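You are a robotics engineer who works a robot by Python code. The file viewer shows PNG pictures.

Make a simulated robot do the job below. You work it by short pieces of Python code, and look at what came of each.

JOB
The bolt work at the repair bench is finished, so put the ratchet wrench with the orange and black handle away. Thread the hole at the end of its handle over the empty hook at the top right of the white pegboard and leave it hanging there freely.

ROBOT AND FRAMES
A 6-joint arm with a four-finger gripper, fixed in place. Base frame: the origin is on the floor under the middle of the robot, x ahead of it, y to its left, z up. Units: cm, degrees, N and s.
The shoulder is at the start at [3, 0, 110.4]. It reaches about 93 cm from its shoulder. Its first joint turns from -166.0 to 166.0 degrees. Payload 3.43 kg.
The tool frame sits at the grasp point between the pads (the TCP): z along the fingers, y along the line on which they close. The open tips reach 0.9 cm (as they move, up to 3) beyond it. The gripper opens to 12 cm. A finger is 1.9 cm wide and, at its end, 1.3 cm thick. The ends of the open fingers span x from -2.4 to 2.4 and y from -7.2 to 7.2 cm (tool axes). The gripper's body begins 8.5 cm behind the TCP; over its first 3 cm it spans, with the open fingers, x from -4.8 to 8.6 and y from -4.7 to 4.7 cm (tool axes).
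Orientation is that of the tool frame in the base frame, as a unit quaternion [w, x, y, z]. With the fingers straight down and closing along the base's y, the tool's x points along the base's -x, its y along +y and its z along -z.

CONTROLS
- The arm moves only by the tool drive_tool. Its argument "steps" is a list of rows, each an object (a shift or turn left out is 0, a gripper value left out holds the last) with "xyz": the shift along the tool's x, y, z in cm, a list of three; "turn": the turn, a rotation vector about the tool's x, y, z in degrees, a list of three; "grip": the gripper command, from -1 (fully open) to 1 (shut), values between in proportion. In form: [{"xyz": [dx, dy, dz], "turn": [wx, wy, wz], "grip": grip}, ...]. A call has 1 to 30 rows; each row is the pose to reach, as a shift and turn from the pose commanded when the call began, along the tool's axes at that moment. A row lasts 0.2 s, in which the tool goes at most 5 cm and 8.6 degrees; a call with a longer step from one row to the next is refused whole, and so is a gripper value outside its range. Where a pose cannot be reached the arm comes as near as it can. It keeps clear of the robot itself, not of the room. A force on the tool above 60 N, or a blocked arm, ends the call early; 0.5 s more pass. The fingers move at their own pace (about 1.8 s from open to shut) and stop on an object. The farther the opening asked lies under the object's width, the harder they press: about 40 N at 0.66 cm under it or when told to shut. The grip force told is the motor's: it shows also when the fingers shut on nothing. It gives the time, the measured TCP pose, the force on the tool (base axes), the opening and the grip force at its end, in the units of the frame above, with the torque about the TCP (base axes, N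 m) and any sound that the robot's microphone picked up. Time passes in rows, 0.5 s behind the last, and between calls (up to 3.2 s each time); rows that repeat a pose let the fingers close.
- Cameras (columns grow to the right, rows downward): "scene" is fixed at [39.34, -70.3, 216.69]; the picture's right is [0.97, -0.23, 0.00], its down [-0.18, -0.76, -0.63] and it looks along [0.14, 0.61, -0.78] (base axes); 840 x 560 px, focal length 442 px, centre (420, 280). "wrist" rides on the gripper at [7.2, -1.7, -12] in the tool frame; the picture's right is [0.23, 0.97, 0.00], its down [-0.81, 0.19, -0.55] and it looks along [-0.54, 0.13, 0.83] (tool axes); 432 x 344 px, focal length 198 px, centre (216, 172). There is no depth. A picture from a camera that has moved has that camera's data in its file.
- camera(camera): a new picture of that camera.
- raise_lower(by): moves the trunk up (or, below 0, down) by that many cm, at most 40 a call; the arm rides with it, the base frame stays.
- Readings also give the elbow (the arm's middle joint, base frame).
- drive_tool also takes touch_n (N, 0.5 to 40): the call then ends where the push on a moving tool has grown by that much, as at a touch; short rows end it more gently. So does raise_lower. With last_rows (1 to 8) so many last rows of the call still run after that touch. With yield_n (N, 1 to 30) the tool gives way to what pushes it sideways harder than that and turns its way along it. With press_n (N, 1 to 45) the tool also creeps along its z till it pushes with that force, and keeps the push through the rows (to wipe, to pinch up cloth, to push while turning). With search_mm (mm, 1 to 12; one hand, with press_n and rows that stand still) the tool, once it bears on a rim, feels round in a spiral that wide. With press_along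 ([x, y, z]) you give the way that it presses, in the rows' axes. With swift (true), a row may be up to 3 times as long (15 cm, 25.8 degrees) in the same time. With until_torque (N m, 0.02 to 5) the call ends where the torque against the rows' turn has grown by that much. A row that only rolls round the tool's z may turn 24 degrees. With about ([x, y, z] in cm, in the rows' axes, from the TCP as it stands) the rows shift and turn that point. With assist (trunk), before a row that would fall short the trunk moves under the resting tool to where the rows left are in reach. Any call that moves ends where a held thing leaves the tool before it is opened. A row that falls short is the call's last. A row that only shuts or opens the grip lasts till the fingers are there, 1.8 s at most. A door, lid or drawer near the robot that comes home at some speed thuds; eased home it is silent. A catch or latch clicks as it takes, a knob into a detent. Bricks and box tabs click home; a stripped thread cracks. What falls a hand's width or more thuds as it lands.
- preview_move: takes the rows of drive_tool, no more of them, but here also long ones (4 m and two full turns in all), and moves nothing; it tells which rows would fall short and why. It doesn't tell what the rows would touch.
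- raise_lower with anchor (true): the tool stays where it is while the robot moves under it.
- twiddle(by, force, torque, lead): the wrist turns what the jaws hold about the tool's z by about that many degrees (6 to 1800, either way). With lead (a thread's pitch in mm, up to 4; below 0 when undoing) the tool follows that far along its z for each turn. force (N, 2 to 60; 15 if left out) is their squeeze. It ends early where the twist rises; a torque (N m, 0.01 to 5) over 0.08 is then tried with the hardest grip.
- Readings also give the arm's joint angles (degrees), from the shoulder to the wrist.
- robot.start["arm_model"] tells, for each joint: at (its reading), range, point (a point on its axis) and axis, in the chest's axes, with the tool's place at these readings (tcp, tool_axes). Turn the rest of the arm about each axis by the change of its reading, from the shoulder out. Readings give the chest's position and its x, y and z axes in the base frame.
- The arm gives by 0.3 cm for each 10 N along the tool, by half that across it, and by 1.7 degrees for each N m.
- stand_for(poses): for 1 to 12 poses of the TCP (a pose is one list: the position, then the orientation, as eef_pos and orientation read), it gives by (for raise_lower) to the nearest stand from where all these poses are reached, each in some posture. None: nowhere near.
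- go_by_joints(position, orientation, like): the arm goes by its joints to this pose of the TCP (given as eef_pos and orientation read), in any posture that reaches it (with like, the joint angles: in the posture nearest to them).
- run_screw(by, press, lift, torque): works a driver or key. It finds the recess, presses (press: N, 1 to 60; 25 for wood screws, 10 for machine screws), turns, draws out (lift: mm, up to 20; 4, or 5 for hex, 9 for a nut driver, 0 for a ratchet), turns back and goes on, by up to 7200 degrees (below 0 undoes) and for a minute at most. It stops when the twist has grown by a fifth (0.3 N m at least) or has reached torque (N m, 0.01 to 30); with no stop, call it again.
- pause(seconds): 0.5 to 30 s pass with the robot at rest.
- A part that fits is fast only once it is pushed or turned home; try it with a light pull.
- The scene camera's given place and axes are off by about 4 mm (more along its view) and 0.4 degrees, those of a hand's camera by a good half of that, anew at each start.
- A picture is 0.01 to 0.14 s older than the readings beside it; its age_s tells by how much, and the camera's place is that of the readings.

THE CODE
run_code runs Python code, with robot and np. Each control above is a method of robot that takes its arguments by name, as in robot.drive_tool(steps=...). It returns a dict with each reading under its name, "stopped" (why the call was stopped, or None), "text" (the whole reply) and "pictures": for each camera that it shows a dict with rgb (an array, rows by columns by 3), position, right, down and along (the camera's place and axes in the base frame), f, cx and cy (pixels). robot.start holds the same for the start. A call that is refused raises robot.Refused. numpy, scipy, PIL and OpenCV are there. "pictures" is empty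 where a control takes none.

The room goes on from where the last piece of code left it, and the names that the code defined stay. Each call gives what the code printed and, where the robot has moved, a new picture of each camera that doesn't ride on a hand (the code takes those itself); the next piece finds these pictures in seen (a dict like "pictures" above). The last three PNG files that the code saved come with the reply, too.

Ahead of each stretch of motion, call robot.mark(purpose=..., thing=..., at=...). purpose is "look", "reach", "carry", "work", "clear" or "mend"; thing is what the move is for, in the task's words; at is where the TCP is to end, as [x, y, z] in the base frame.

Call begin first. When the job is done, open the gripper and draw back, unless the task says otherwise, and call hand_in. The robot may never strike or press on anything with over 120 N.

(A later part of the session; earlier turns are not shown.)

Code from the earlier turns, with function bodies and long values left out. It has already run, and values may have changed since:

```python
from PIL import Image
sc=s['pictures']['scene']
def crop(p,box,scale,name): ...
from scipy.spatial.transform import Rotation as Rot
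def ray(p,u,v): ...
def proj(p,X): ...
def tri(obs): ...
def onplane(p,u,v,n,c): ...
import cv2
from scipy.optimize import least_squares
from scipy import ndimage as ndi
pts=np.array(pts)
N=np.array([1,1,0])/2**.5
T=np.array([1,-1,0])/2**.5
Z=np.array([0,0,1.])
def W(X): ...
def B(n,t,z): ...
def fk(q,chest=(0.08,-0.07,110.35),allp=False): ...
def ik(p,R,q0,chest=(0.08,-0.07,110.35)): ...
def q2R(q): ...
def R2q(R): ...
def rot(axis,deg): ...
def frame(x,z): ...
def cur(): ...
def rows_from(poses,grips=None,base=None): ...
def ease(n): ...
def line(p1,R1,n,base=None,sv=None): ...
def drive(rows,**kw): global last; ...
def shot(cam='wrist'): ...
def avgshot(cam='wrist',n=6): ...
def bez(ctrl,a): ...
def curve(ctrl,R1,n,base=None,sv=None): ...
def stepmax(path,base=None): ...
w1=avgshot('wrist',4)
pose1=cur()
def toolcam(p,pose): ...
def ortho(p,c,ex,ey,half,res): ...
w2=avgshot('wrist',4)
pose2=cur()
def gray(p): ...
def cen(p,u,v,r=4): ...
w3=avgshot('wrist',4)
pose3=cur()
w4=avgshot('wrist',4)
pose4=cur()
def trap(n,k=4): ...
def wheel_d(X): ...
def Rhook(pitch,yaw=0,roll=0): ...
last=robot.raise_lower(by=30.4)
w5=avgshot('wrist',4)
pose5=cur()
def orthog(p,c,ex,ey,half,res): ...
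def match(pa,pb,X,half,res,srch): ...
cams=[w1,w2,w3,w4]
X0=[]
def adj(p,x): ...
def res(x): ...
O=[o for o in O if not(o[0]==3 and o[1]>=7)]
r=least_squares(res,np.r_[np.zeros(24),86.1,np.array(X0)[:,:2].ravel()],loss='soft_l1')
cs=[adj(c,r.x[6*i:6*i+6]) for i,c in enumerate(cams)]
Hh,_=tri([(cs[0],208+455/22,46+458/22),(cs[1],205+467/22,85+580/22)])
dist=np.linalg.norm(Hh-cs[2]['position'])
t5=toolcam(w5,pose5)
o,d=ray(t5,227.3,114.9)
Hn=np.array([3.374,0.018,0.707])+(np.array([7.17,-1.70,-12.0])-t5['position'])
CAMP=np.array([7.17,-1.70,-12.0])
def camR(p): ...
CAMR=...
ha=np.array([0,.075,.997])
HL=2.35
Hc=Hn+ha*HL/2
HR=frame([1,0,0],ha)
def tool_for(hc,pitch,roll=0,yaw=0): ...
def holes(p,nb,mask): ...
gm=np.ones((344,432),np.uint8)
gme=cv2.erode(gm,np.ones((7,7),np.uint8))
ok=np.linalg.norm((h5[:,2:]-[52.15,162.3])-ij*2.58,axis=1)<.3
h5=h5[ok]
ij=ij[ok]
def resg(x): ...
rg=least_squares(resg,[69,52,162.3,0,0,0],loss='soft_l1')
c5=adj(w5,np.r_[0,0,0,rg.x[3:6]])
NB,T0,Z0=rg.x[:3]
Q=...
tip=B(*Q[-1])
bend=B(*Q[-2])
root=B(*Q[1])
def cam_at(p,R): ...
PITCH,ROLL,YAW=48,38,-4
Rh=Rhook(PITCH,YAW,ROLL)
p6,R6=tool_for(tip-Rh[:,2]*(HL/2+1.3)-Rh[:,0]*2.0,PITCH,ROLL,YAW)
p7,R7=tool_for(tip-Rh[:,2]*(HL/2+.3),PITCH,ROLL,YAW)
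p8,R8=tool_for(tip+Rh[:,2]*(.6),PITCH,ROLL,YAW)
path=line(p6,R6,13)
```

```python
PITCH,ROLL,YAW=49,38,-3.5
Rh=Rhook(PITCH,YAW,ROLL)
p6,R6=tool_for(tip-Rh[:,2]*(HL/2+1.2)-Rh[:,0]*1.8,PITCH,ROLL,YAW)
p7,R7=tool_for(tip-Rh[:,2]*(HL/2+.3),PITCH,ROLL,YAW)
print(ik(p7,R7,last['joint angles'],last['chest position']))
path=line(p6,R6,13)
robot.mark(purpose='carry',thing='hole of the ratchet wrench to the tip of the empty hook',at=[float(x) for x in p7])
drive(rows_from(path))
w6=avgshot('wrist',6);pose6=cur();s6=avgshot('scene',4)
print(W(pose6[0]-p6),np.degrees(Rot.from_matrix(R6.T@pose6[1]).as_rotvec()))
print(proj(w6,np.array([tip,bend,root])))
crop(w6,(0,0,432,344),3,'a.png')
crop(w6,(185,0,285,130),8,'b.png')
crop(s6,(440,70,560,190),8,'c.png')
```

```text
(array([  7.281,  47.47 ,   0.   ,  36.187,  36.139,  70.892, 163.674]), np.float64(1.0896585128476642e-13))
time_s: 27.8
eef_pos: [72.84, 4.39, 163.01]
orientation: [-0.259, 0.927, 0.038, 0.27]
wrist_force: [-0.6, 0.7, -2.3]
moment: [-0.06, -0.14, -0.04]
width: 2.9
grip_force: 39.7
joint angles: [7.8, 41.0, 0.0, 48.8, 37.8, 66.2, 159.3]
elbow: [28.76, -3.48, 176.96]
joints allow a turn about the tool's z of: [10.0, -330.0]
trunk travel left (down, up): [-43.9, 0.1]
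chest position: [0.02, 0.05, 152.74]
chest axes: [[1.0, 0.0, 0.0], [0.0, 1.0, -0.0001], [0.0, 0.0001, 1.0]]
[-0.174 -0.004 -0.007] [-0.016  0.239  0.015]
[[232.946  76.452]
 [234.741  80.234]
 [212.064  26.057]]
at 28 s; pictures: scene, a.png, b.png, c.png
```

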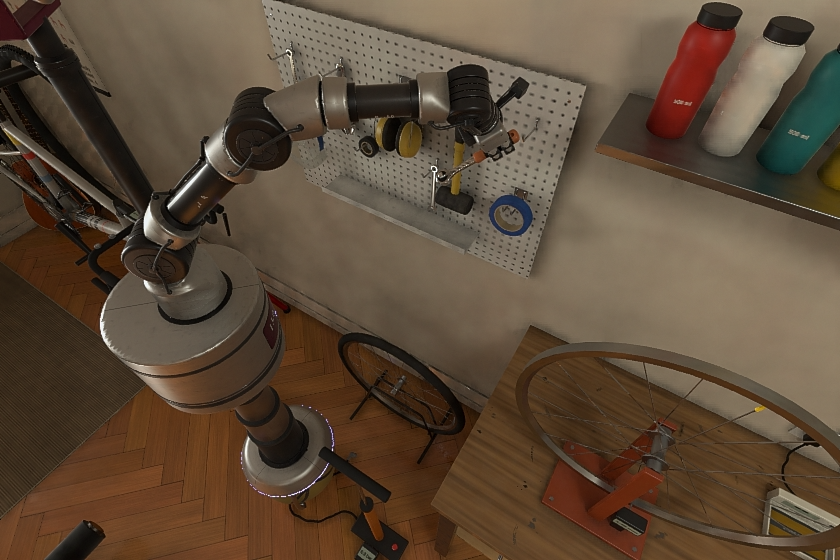

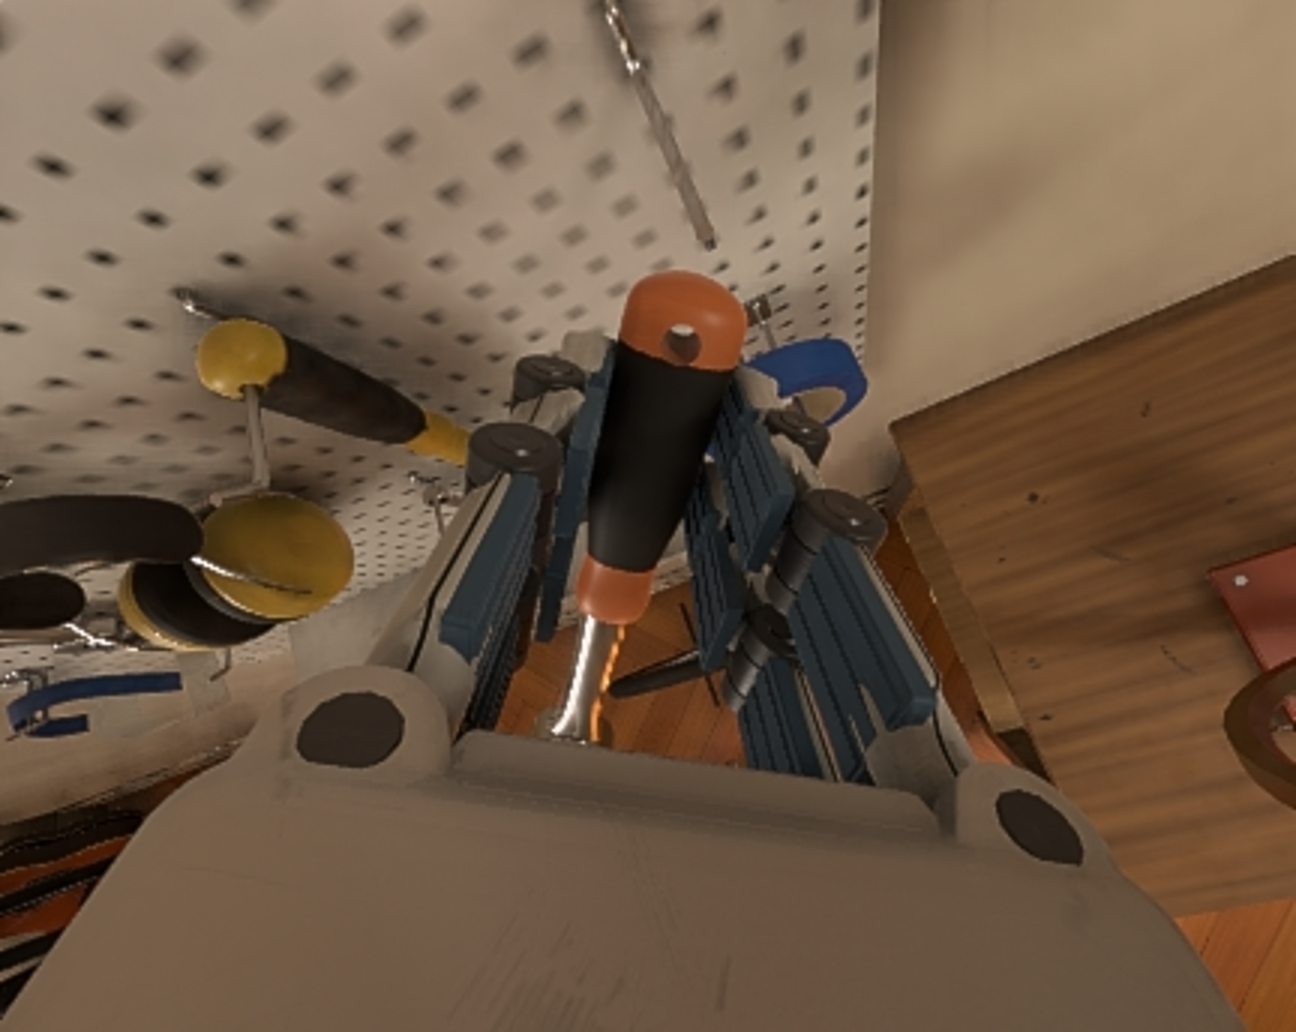

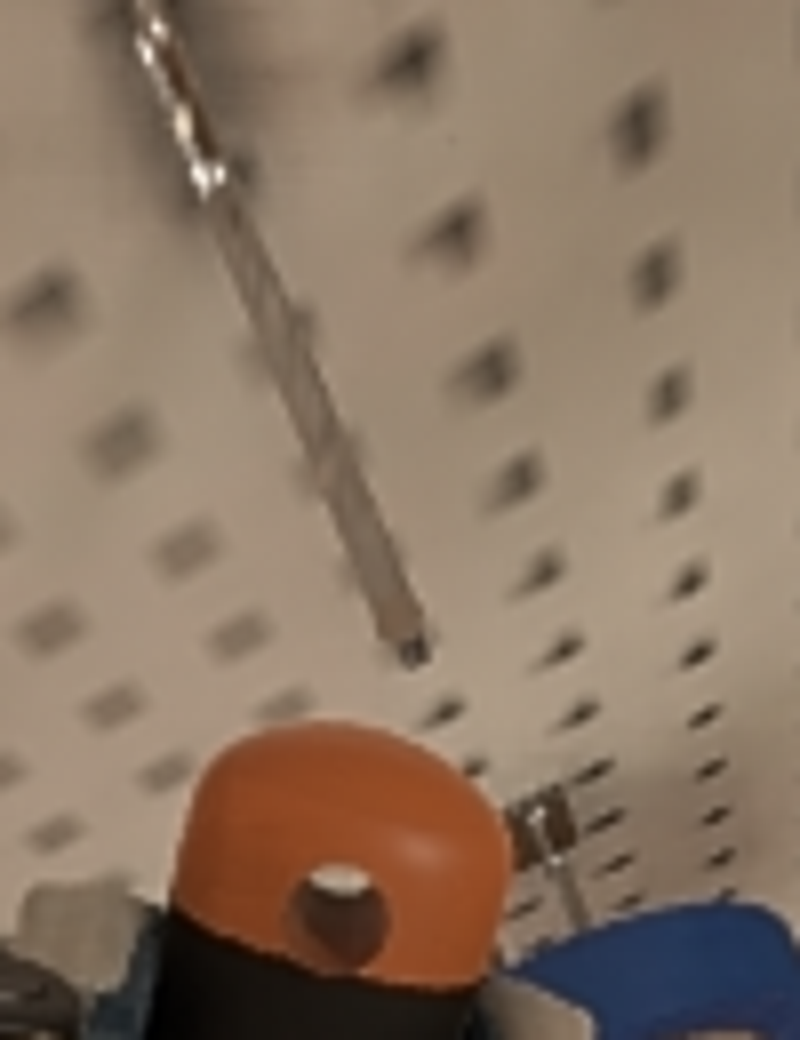

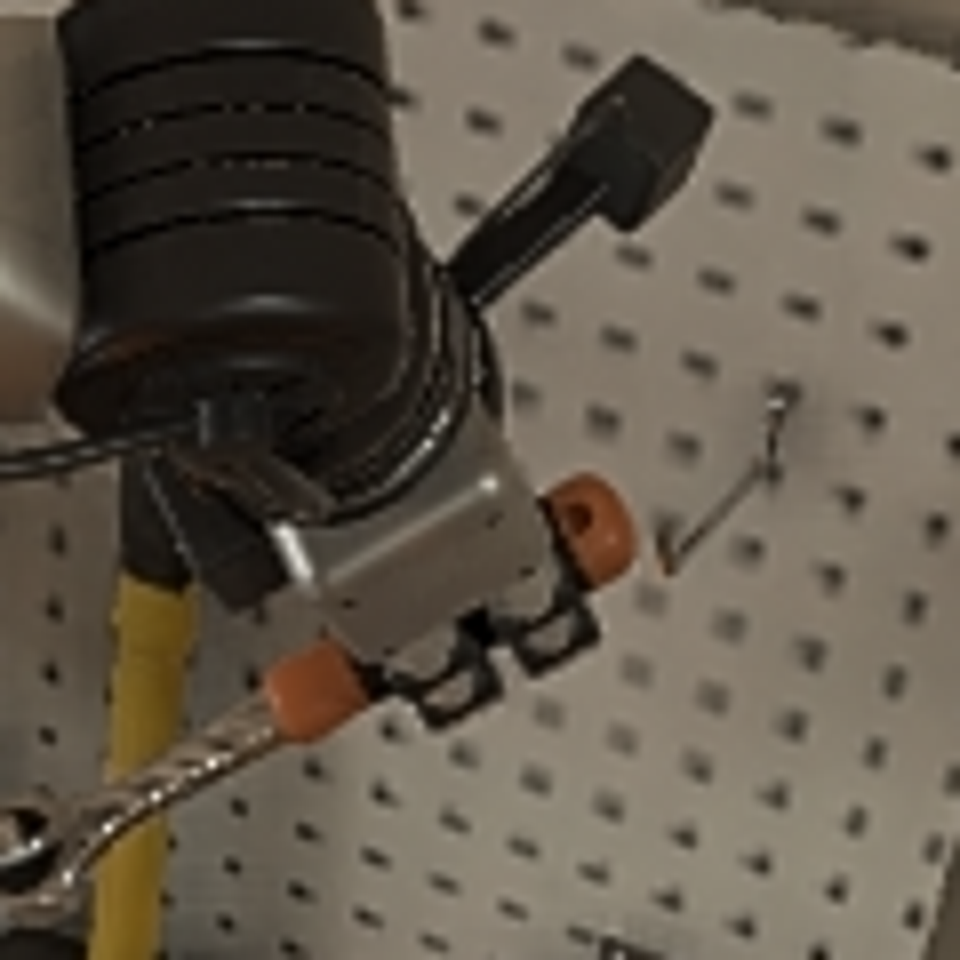

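```python
def locate(p,mask=None,pos_sig=.3,rot_sig=.4,verbose=True):
    c=p;x=np.zeros(6)
    for it,tol in enumerate((.6,.25)):
        h=holes(c,NB,gme if mask is None else mask);h=h[(h[:,2]>38)&(h[:,2]<58.5)&(h[:,3]>144)]
        ij=np.round((h[:,2:]-[T0,Z0])/2.54);e=(h[:,2:]-[T0,Z0])-ij*2.54
        ok=(np.linalg.norm(e-np.median(e,0),axis=1)<tol)&(ij[:,0]!=0)
        h=h[ok];ij=ij[ok];X=np.array([B(NB,T0+2.54*i,Z0+2.54*j) for i,j in ij])
        r=least_squares(lambda x:np.r_[((proj(adj(p,x),X)-h[:,:2])/.3).ravel(),x[:3]/pos_sig,x[3:]/rot_sig],x,loss='soft_l1')
        x=r.x;c=adj(p,x)
    if verbose: print('located',len(h),W(x[:3]),x[3:],round(r.fun.std()*.3,2))
    return c
c5b=locate(w5);c6=locate(w6)
# scene on the grid
Ps=W(np.array([onplane(sc,u,v,N,69.2) for u,v in pts]))
top=W(onplane(sc,510+620/22,108+240/22,N,69.2));print(top)
ijs=np.round((Ps[:,1:]-top[1:])/2.54);e=Ps[:,1:]-top[1:]-ijs*2.54;ok=np.linalg.norm(e-np.median(e,0),axis=1)<.35
Xs=np.array([B(NB,T0+2.54*i,Z0+2.54*j) for i,j in ijs[ok]])
r=least_squares(lambda x:np.r_[((proj(adj(sc,x),Xs)-pts[ok])/.3).ravel(),x[:3]/.6,x[3:]/.5],np.zeros(6),loss='soft_l1');xs=r.x;print(ok.sum(),W(xs[:3]),xs[3:],r.fun.std()*.3)
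cS=adj(sc,xs)
tipobs=[(c5b,318+805/36,72+330/36),(c6,185+400/8,618/8),(cS,510+281/22,108+645/22)]
for o in (tipobs[:2],tipobs):
    X,e=tri(o);print('tip',W(X),e)
X,e=tri([(c6,227.3,114.9),(cS,440+580/8,70+519/8)]);print('hole near',W(X),e,np.linalg.norm(X-c6['position']))
print('shank t',[W(onplane(c6,185+u/8,v/8,Z,z)) for u,v,z in [(222,215,160.35),(290,372,160.55),(374,560,160.75)]])
crop(w6,(222,62,248,88),36,'a.png')
crop(s6,(500,120,535,150),30,'b.png')
crop(w6,(217,104,237,126),45,'c.png')
```

```text
located 43 [ 0.012 -0.015 -0.   ] [0.052 0.174 0.127] 0.25
located 46 [-0.059 -0.04   0.192] [0.099 0.063 0.132] 0.28
[ 69.2    52.179 162.155]
591 [-0.03  -0.161  0.201] [-0.062  0.026  0.155] 0.19049468769706365
tip [ 60.574  51.882 162.474] [array([0.04 , 0.302]), array([-0.353, -0.193])]
tip [ 60.538  51.857 162.408] [array([-0.64 ,  1.019]), array([-0.287,  0.829]), array([ 0.444, -0.593])]
hole near [ 57.117  50.557 164.297] [array([ 0.171, -0.188]), array([-0.094, -0.032])] 13.490938455252008
shank t [array([ 67.892,  51.789, 160.35 ]), array([ 65.322,  51.817, 160.55 ]), array([ 62.505,  51.874, 160.75 ])]
at 28 s; pictures: a.png, b.png, c.png
```

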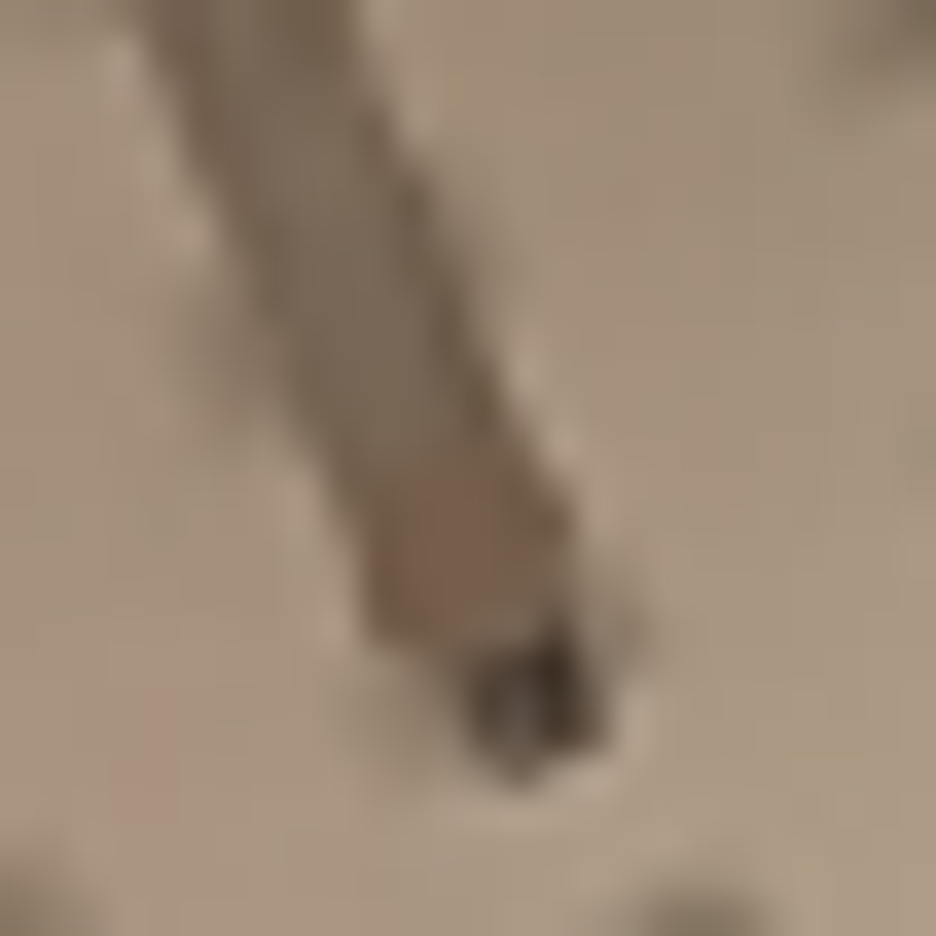

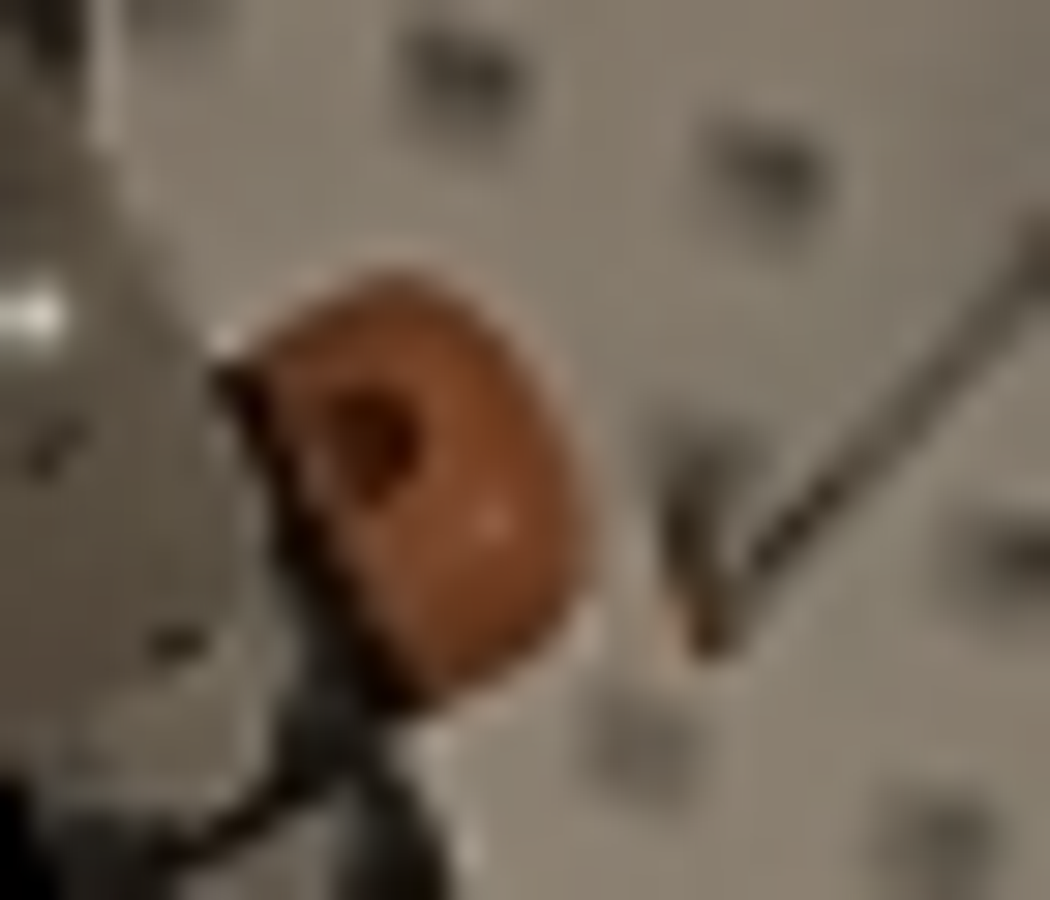

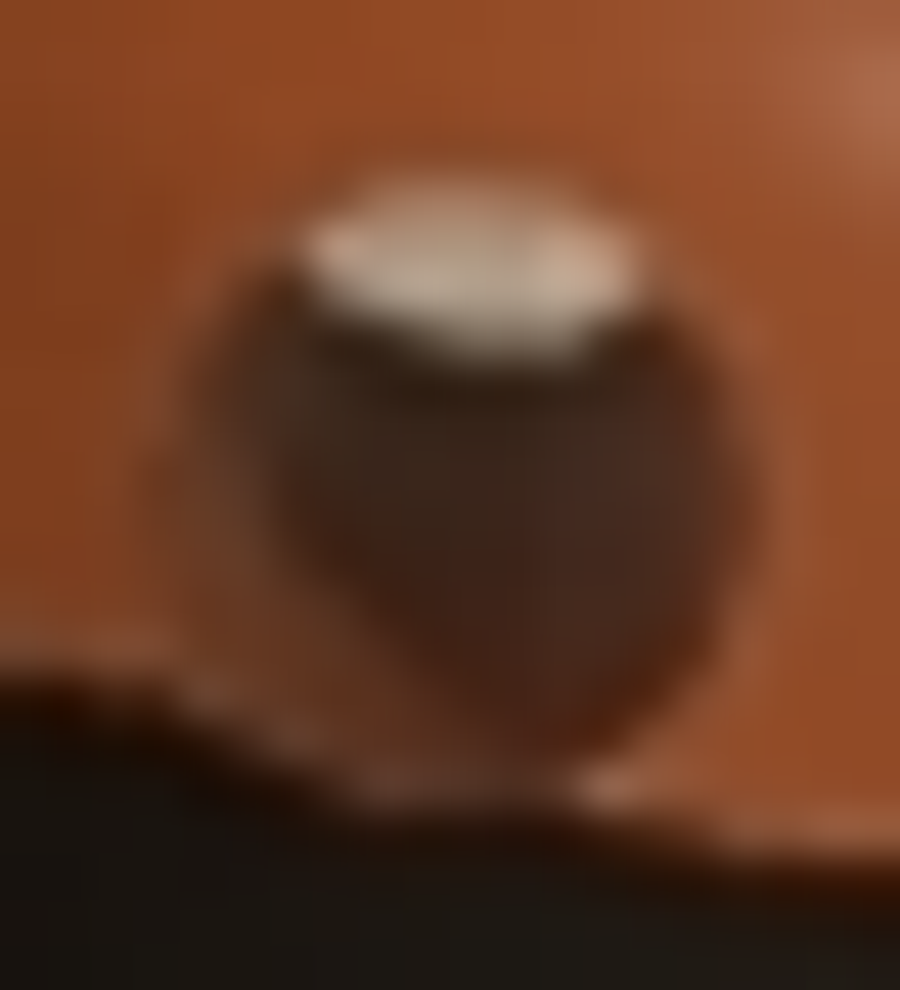

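```python
tip,e=tri([(c5b,318+805/36,72+330/36),(c6,222+465/36,62+555/36)]);print(W(tip),e)
TH=51.875
tip2=W(tip)[[0,2]];cor2=np.array([61.41,160.77]);root2=np.array([67.83,160.39])
def wire2(rho=.4,ds=.02):
    u=cor2-tip2;L1=np.linalg.norm(u);u/=L1;v=root2-cor2;L2=np.linalg.norm(v);v/=L2
    be=np.arccos(u@v);tl=rho*np.tan(be/2)
    A=[tip2+u*s_ for s_ in np.arange(0,L1-tl,ds)]
    nrm=np.array([-u[1],u[0]]);c=cor2-u*tl+nrm*rho
    A+=[c-nrm*rho*np.cos(a)+u*rho*np.sin(a) for a in np.arange(0,be,ds/rho)]
    A+=[cor2+v*s_ for s_ in np.arange(tl,L2,ds)]
    return np.array(A),np.degrees(be),L1
WP,be,L1=wire2();print(be,L1)
def clear(c,pitch,L=HL,D=.9,r_=.21):
    a=np.array([np.cos(np.radians(pitch)),-np.sin(np.radians(pitch))]);up=np.array([-a[1],a[0]])
    z=np.abs((WP-c)@a)-L/2;x=(WP-c)@up
    out=[]
    for sg in (1,-1):
        dx=D/2-sg*x
        out.append((np.hypot(np.clip(z,0,None),np.clip(dx,0,None))+np.minimum(np.maximum(z,dx),0)).min()-r_)
    return out
plan=[]
for s_ in np.arange(-3.2,2.6,.2):   # hole centre beyond the corner, along the hole axis
    best=None
    for pitch in np.arange(3,49.1,.5):
        a=np.array([np.cos(np.radians(pitch)),-np.sin(np.radians(pitch))]);up=np.array([-a[1],a[0]])
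        if s_<-1.3 and pitch<49: continue
        for off in np.arange(-.4,.8,.01):
            c=cor2+a*s_+up*off;m=min(clear(c,pitch))
            if best is None or m>best[0]: best=(m,pitch,off,c)
    plan.append((s_,)+best);print(round(s_,1),round(best[0],3),best[1],round(best[2],2),best[3])
```

```text
[ 60.558  51.872 162.484] [array([0.041, 0.307]), array([-0.358, -0.196])]
60.183233282924725 1.9135783615895732
-3.2 0.271 49.0 0.48 [ 59.673 163.5  ]
-3.0 0.229 49.0 0.47 [ 59.797 163.342]
-2.8 0.199 49.0 0.45 [ 59.913 163.178]
-2.6 0.178 49.0 0.42 [ 60.021 163.008]
-2.4 0.149 49.0 0.39 [ 60.13  162.837]
-2.2 0.125 49.0 0.37 [ 60.246 162.673]
-2.0 0.099 49.0 0.34 [ 60.354 162.502]
-1.8 0.073 49.0 0.32 [ 60.471 162.338]
-1.6 0.049 49.0 0.29 [ 60.579 162.168]
-1.4 0.024 49.0 0.27 [ 60.695 162.004]
-1.2 0.019 49.0 0.26 [ 60.819 161.846]
-1.0 0.019 49.0 0.26 [ 60.95  161.695]
-0.8 0.019 49.0 0.26 [ 61.081 161.544]
-0.6 -0.028 45.5 0.32 [ 61.218 161.422]
-0.4 -0.06 41.5 0.35 [ 61.342 161.297]
-0.2 -0.078 37.5 0.37 [ 61.477 161.185]
0.0 -0.082 33.5 0.38 [ 61.62  161.087]
0.2 -0.079 29.5 0.38 [ 61.771 161.002]
0.4 -0.061 25.5 0.35 [ 61.922 160.914]
0.6 -0.03 21.5 0.32 [ 62.086 160.848]
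0.8 0.013 17.0 0.27 [ 62.254 160.794]
1.0 0.068 13.0 0.2 [ 62.429 160.74 ]
1.2 0.137 8.5 0.12 [ 62.615 160.711]
1.4 0.222 4.0 0.02 [ 62.808 160.692]
1.6 0.235 3.5 0.0 [ 63.007 160.672]
1.8 0.234 3.5 0.0 [ 63.207 160.66 ]
2.0 0.234 3.5 0.0 [ 63.406 160.648]
2.2 0.233 3.5 0.0 [ 63.606 160.636]
2.4 0.233 3.5 0.0 [ 63.806 160.623]
2.6 0.233 3.5 0.01 [ 64.006 160.621]
at 28 s; pictures: none, as the robot has not moved
```

```python
def vispose(c):
    R=camR(c)@CAMR.T;return c['position']-R@CAMP,R
vp=vispose(c6)
o,d=ray(c6,227.3,114.9);Hn=vp[1].T@(o+d*13.47-vp[0]);Hc=Hn+ha*HL/2;print(Hn,Hc)
PS=np.array([[x[0],x[2],x[3]] for x in plan])
def plan_pose(s_,roll=None,yaw=None,dz=0,dt=0,pitch=None):
    pt=np.interp(s_,PS[:,0],PS[:,1]) if pitch is None else pitch
    off=np.interp(s_,PS[:,0],PS[:,2])+dz
    a=np.array([np.cos(np.radians(pt)),-np.sin(np.radians(pt))]);up=np.array([-a[1],a[0]])
    c=cor2+a*s_+up*off
    if yaw is None: yaw=np.interp(pt,[38,49],[0,YAW])
    return tool_for(B(c[0],TH+dt,c[1]),pt,ROLL if roll is None else roll,yaw)
def state(vp):
    p,R=vp;c=W(p+R@Hc);a=W(R@ha);pt=np.degrees(np.arctan2(-a[2],a[0]))
    a2=np.array([np.cos(np.radians(pt)),-np.sin(np.radians(pt))]);up=np.array([-a2[1],a2[0]]);d=c[[0,2]]-cor2
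    print('hole',c,'pitch %.1f side %.1f s %.2f off %.2f dt %.2f far dt %.2f'%(pt,np.degrees(np.arcsin(a[1])),d@a2,d@up,c[1]-TH,c[1]+a[1]*HL/2-TH),'clear(top,bottom)',np.array(clear(c[[0,2]],pt)))
state(vp)
p7,R7=plan_pose(-3.4,dt=-.04)
path=curve([p7-R7[:,2]*.7,p7],R7,7,base=vp)
robot.mark(purpose='carry',thing='hole of the ratchet wrench to the tip of the empty hook',at=[float(x) for x in p7])
drive(rows_from(path,base=vp))
def look():
    global wN,cN,vp,sN
    wN=avgshot('wrist',4);cN=locate(wN);vp=vispose(cN);state(vp);sN=avgshot('scene',3)
    im=np.array(Image.fromarray(wN['rgb'].astype(np.uint8)).crop((190,50,270,135)).resize((960,1020),Image.BICUBIC))
    for X in (tip,B(cor2[0],TH,cor2[1]),B(64,TH,160.62)):
        u=(proj(cN,X)-[190,50])*12;cv2.circle(im,(int(u[0]),int(u[1])),3,(0,255,0),-1)
    Image.fromarray(im).save('a.png')
    im=np.array(Image.fromarray(sN['rgb'].astype(np.uint8)).crop((495,108,550,160)).resize((990,936),Image.BICUBIC))
    u=(proj(cS,vp[0]+vp[1]@Hn)-[495,108])*18;cv2.circle(im,(int(u[0]),int(u[1])),3,(0,255,0),-1)
    Image.fromarray(im).save('b.png')
look()
```

```text
[ 3.398 -0.068  0.828] [3.398 0.021 1.999]
hole [ 57.872  50.591 163.429] pitch 49.0 side 2.4 s -4.33 off -0.92 dt -1.28 far dt -1.24 clear(top,bottom) [1.092 2.057]
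time_s: 29.7
eef_pos: [75.15, 4.71, 163.2]
orientation: [-0.26, 0.927, 0.037, 0.266]
wrist_force: [0.2, 0.4, -1.6]
moment: [-0.05, -0.17, 0.01]
width: 2.9
grip_force: 40.5
joint angles: [7.4, 48.0, 0.0, 35.5, 36.3, 71.2, 163.9]
elbow: [31.24, -3.49, 173.56]
joints allow a turn about the tool's z of: [0.0, -330.0]
trunk travel left (down, up): [-43.9, 0.1]
chest position: [0.04, 0.05, 152.74]
chest axes: [[1.0, 0.0, -0.0002], [0.0, 1.0, 0.0], [0.0002, 0.0, 1.0]]
located 46 [-0.038 -0.085  0.113] [0.031 0.214 0.216] 0.32
hole [ 59.583  51.841 163.574] pitch 49.1 side 1.9 s -3.32 off 0.45 dt -0.03 far dt 0.01 clear(top,bottom) [0.305 0.344]
at 30 s; pictures: scene, a.png, b.png
```

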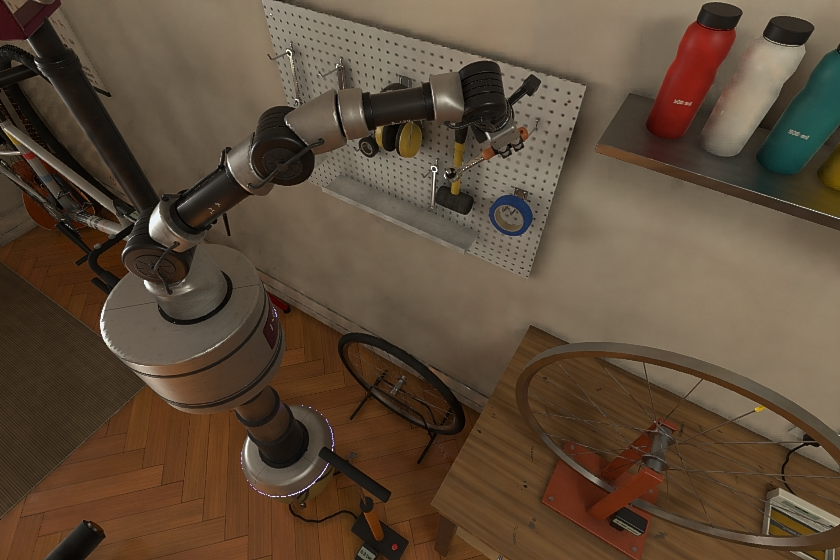

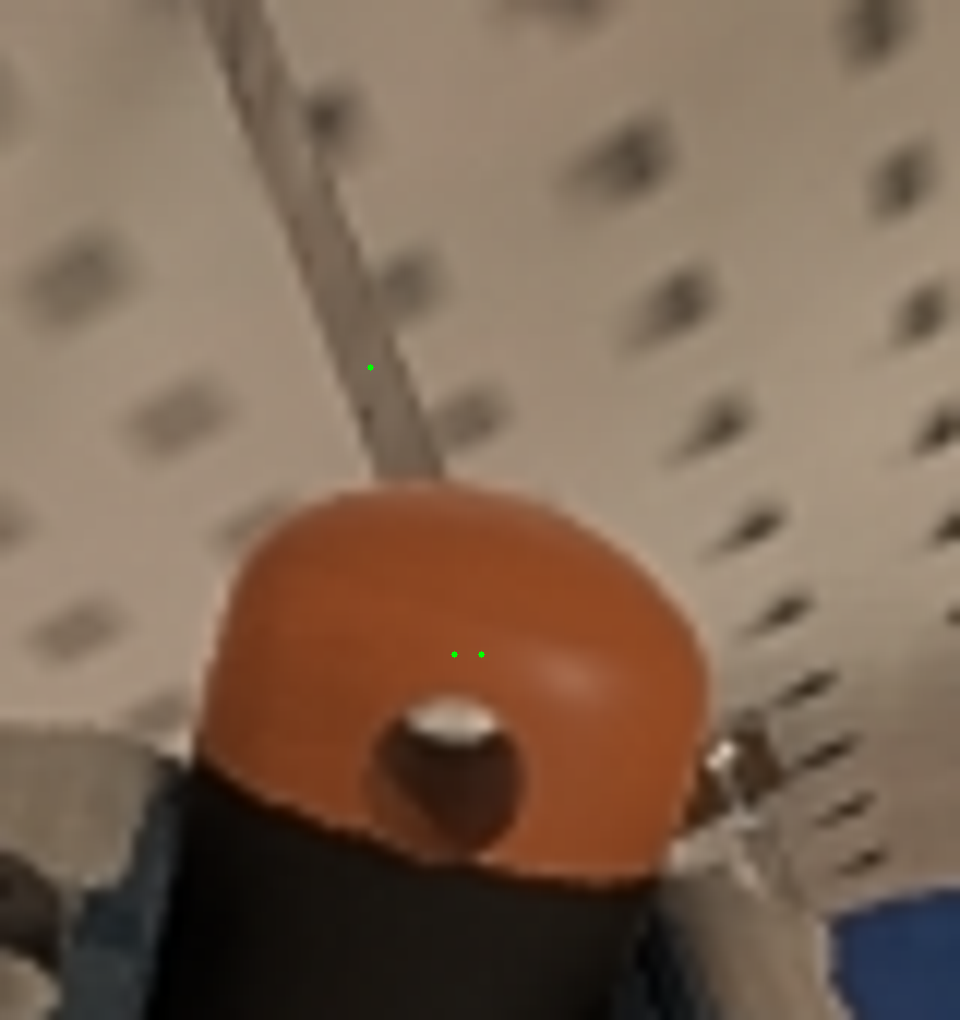

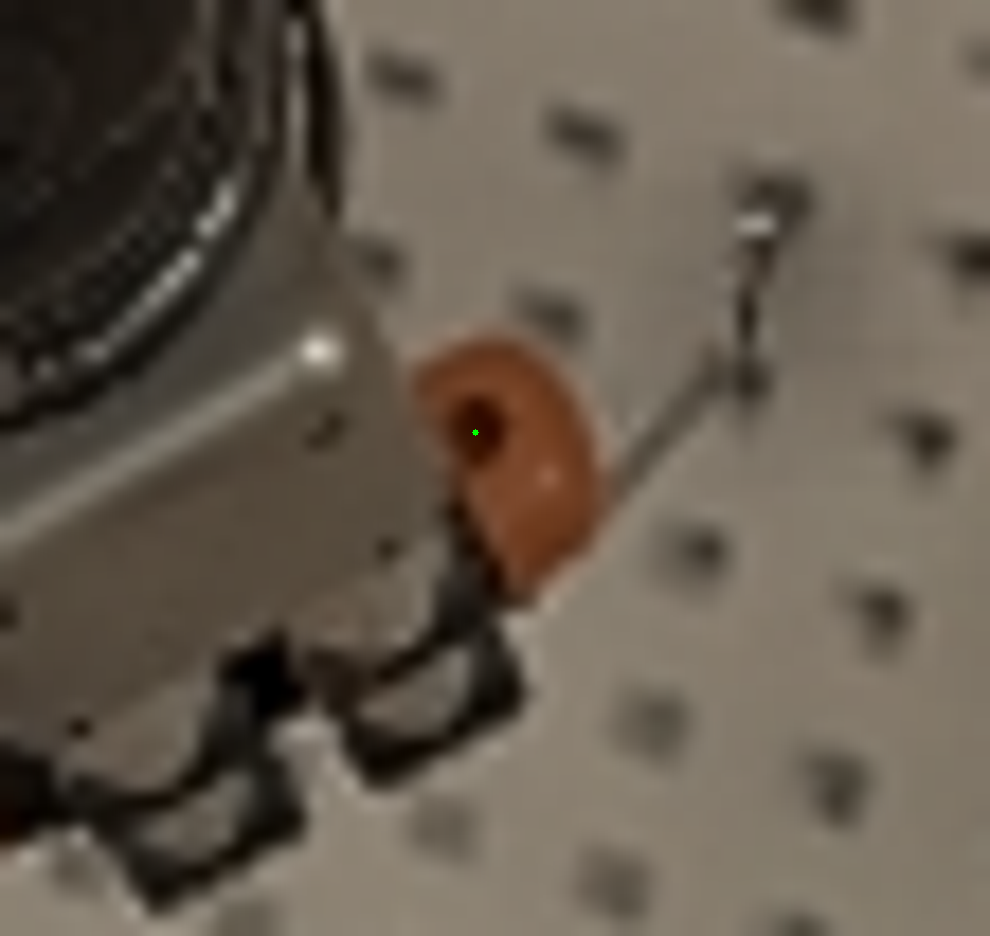

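```python
ss=list(np.linspace(-3.1,-1.0,9))
path=[plan_pose(x) for x in ss]
robot.mark(purpose='work',thing='thread the hole of the ratchet wrench over the empty hook',at=[float(x) for x in path[-1][0]])
drive(rows_from(path,base=vp),touch_n=6)
cmd=path[-1]
look()
```

```text
time_s: 31.8
eef_pos: [75.95, 5.58, 161.56]
orientation: [-0.259, 0.927, 0.037, 0.269]
wrist_force: [-0.3, -1.5, -1.0]
moment: [-0.11, -0.17, -0.11]
width: 2.9
grip_force: 40.3
joint angles: [6.4, 49.4, 0.0, 35.9, 36.2, 68.8, 163.5]
elbow: [31.99, -3.0, 172.87]
joints allow a turn about the tool's z of: [10.0, -330.0]
trunk travel left (down, up): [-43.9, 0.1]
chest position: [-0.0, -0.03, 152.86]
chest axes: [[1.0, 0.0, 0.0002], [0.0, 1.0, 0.0004], [-0.0002, -0.0004, 1.0]]
located 43 [-0.051 -0.163  0.011] [0.095 0.229 0.233] 0.35
hole [ 60.818  51.918 161.898] pitch 48.9 side 2.2 s -1.24 off 0.30 dt 0.04 far dt 0.09 clear(top,bottom) [ 0.051 -0.01 ]
at 32 s; pictures: scene, a.png, b.png
```

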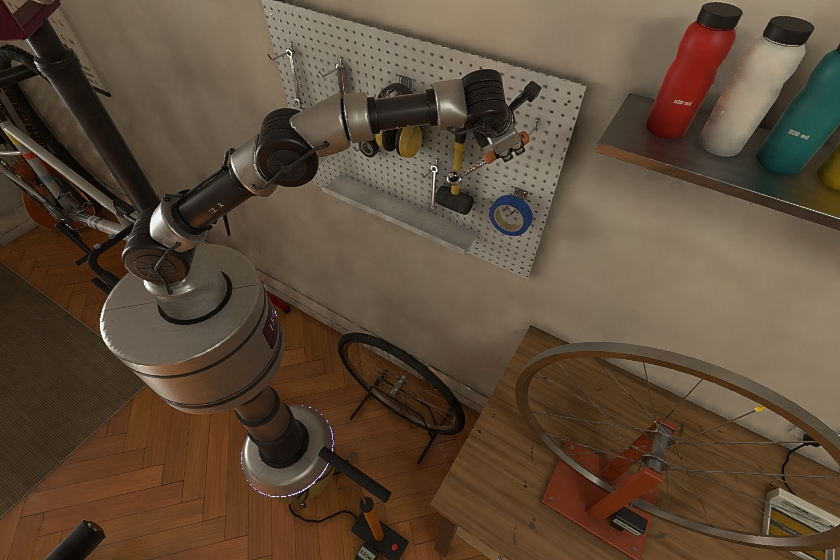

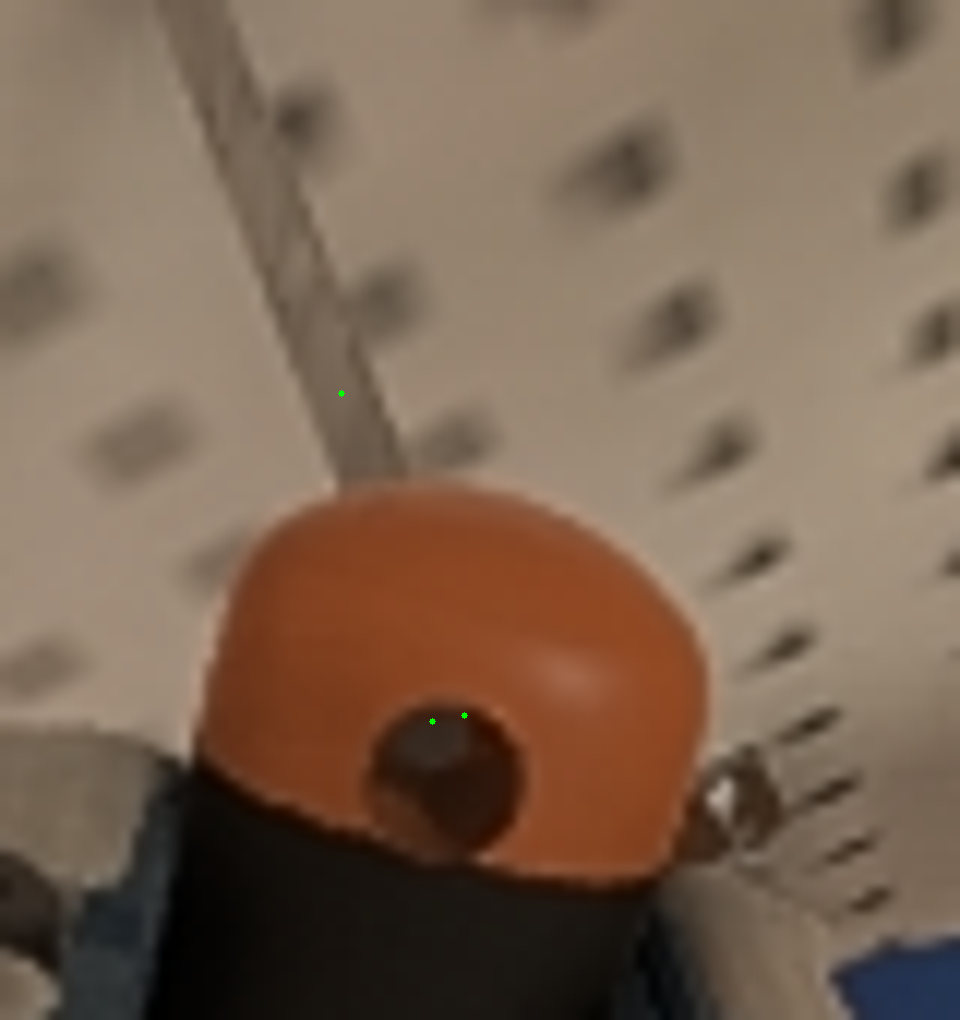

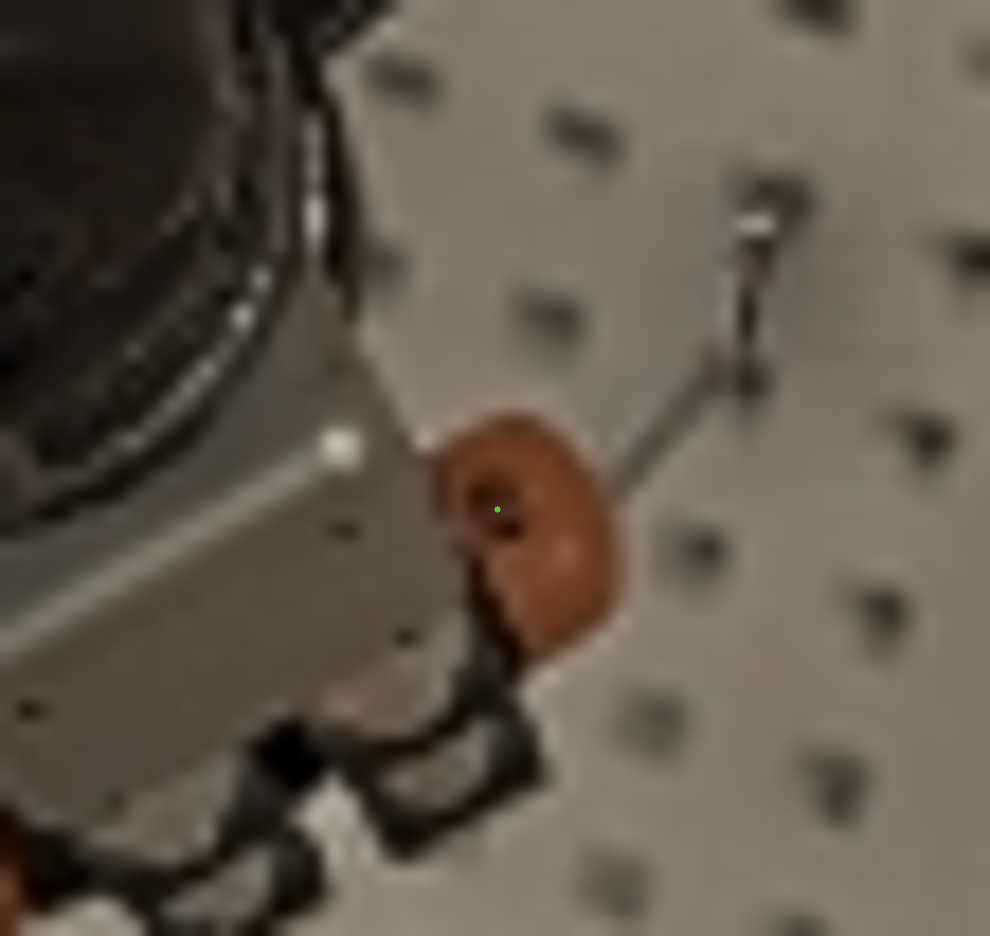

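```python
def wrench_load():
    F=np.array(last.get('mean force',last['wrist_force']))-[0,0,-2.9]
    R=vp[1];M=np.array(last['moment'])-np.cross(R@np.array([-.080,0,.02]),[0,0,-2.9])
    Mh=M-np.cross(R@Hc/100,F)
    print('F(n,t,z)',W(F),'along hole %.1f'%(F@(R@ha)),'M about hole (n,t,z)',W(Mh))
wrench_load()
ss=list(np.linspace(-.85,-.2,6))
path=[plan_pose(x,dt=-.03) for x in ss]
robot.mark(purpose='work',thing='thread the hole of the ratchet wrench over the empty hook',at=[float(x) for x in path[-1][0]])
drive(rows_from(path,base=cmd),touch_n=14)
cmd=path[-1]
look();wrench_load()
```

```text
F(n,t,z) [-1.273  0.849  1.9  ] along hole -2.2 M about hole (n,t,z) [-0.007 -0.112 -0.054]
time_s: 33.8
eef_pos: [75.91, 5.31, 161.13]
orientation: [-0.308, 0.895, 0.061, 0.318]
wrist_force: [-5.6, -3.9, -0.5]
moment: [-0.14, -0.12, -0.13]
width: 2.96
grip_force: 40.1
joint angles: [8.7, 45.4, 0.0, 49.1, 49.2, 61.0, 148.2]
elbow: [30.41, -4.16, 175.0]
joints allow a turn about the tool's z of: [20.0, -320.0]
trunk travel left (down, up): [-43.9, 0.1]
chest position: [-0.11, -0.19, 152.83]
chest axes: [[1.0, 0.0, 0.0008], [0.0, 1.0, 0.0009], [-0.0008, -0.0009, 1.0]]
stopped in row 6: the force on the tool changed by as much as was asked; the commanded pose now lies on the row's line, as far along as the tool got
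located 39 [-0.116 -0.171  0.225] [0.106 0.15  0.213] 0.34
hole [ 60.683  51.933 161.996] pitch 40.1 side 0.9 s -1.35 off 0.47 dt 0.06 far dt 0.08 clear(top,bottom) [-0.052 -0.156]
F(n,t,z) [-6.718 -1.202  2.4  ] along hole -6.7 M about hole (n,t,z) [ 0.021 -0.218 -0.032]
at 34 s; pictures: scene, a.png, b.png
```

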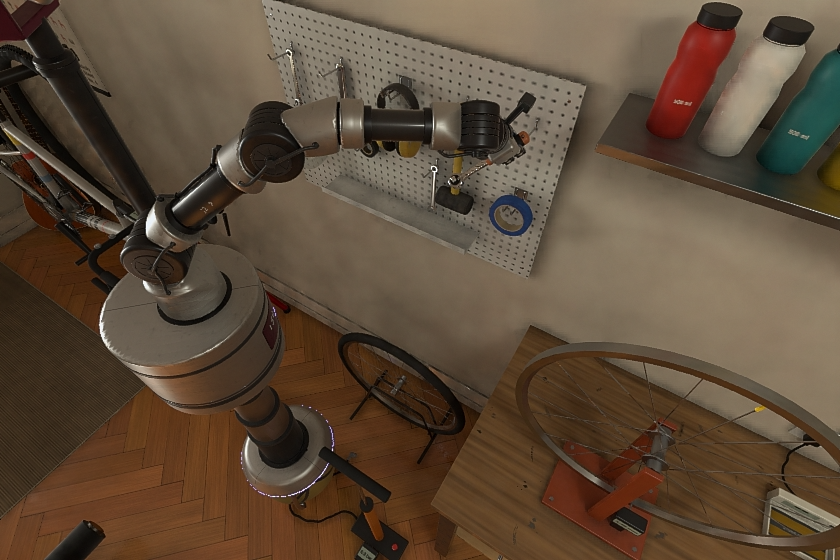

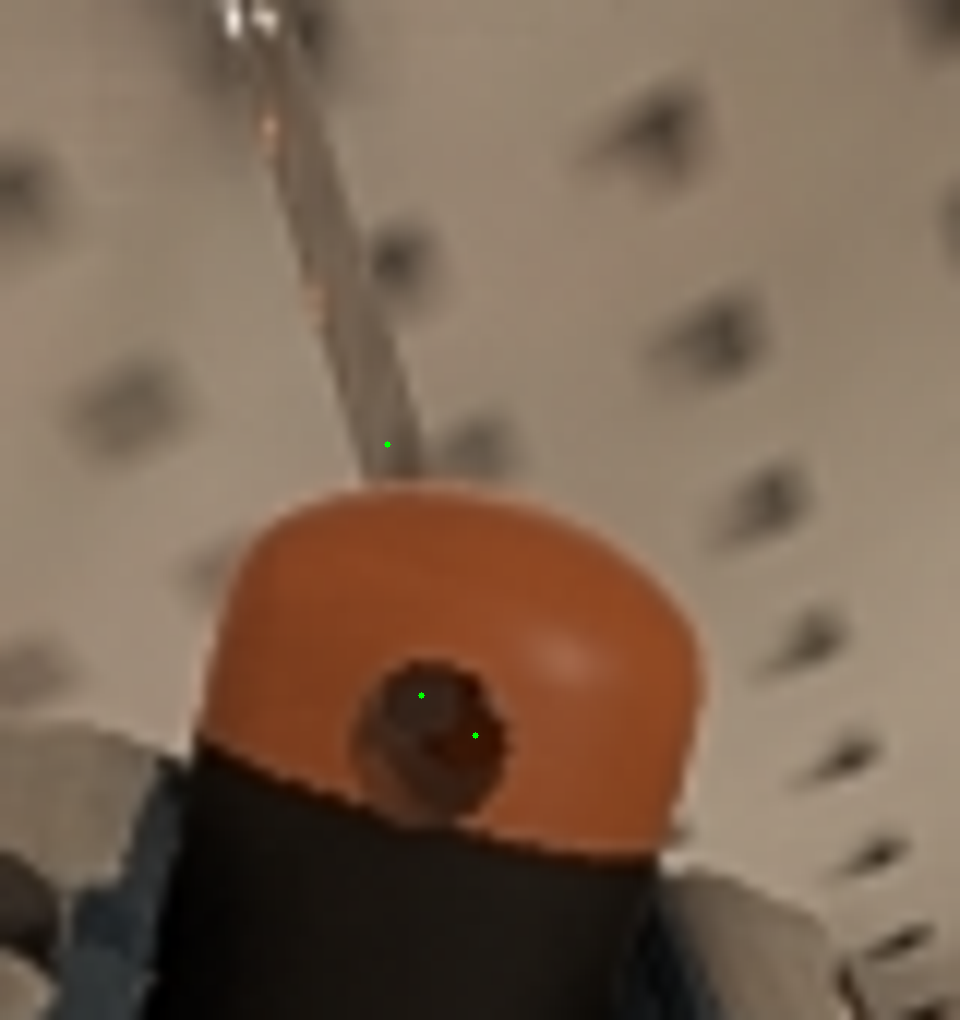

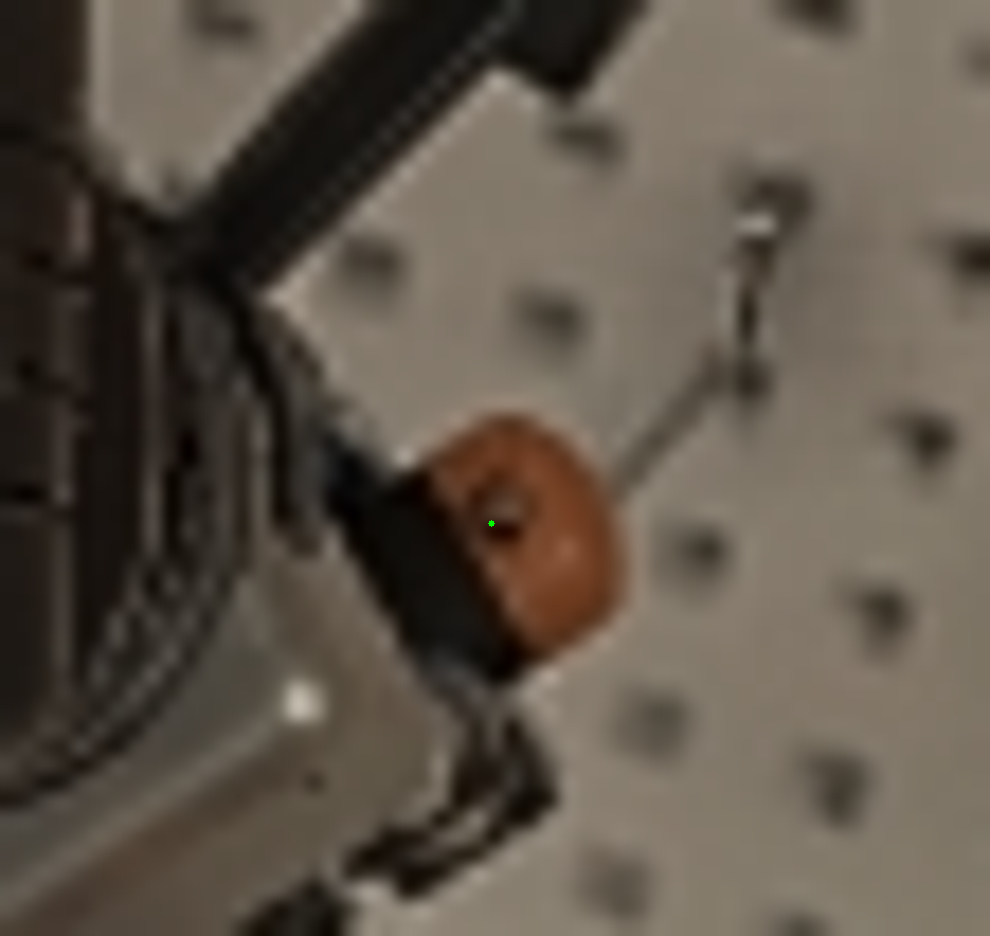

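```python
w9,c9,s9,vp9=wN,cN,sN,vp
a=Image.fromarray(w6['rgb'].astype(np.uint8)).crop((160,80,280,260)).resize((720,1080),Image.BICUBIC)
b=Image.fromarray(w9['rgb'].astype(np.uint8)).crop((160,80,280,260)).resize((720,1080),Image.BICUBIC)
Image.fromarray(np.hstack([a,b])).save('a.png')
crop(s9,(435,90,555,200),9,'b.png')
x=(np.clip(w9['rgb']/110,0,1)*255);crop(x,(215,100,237,124),42,'c.png')
```

```text
at 34 s; pictures: a.png, b.png, c.png
```

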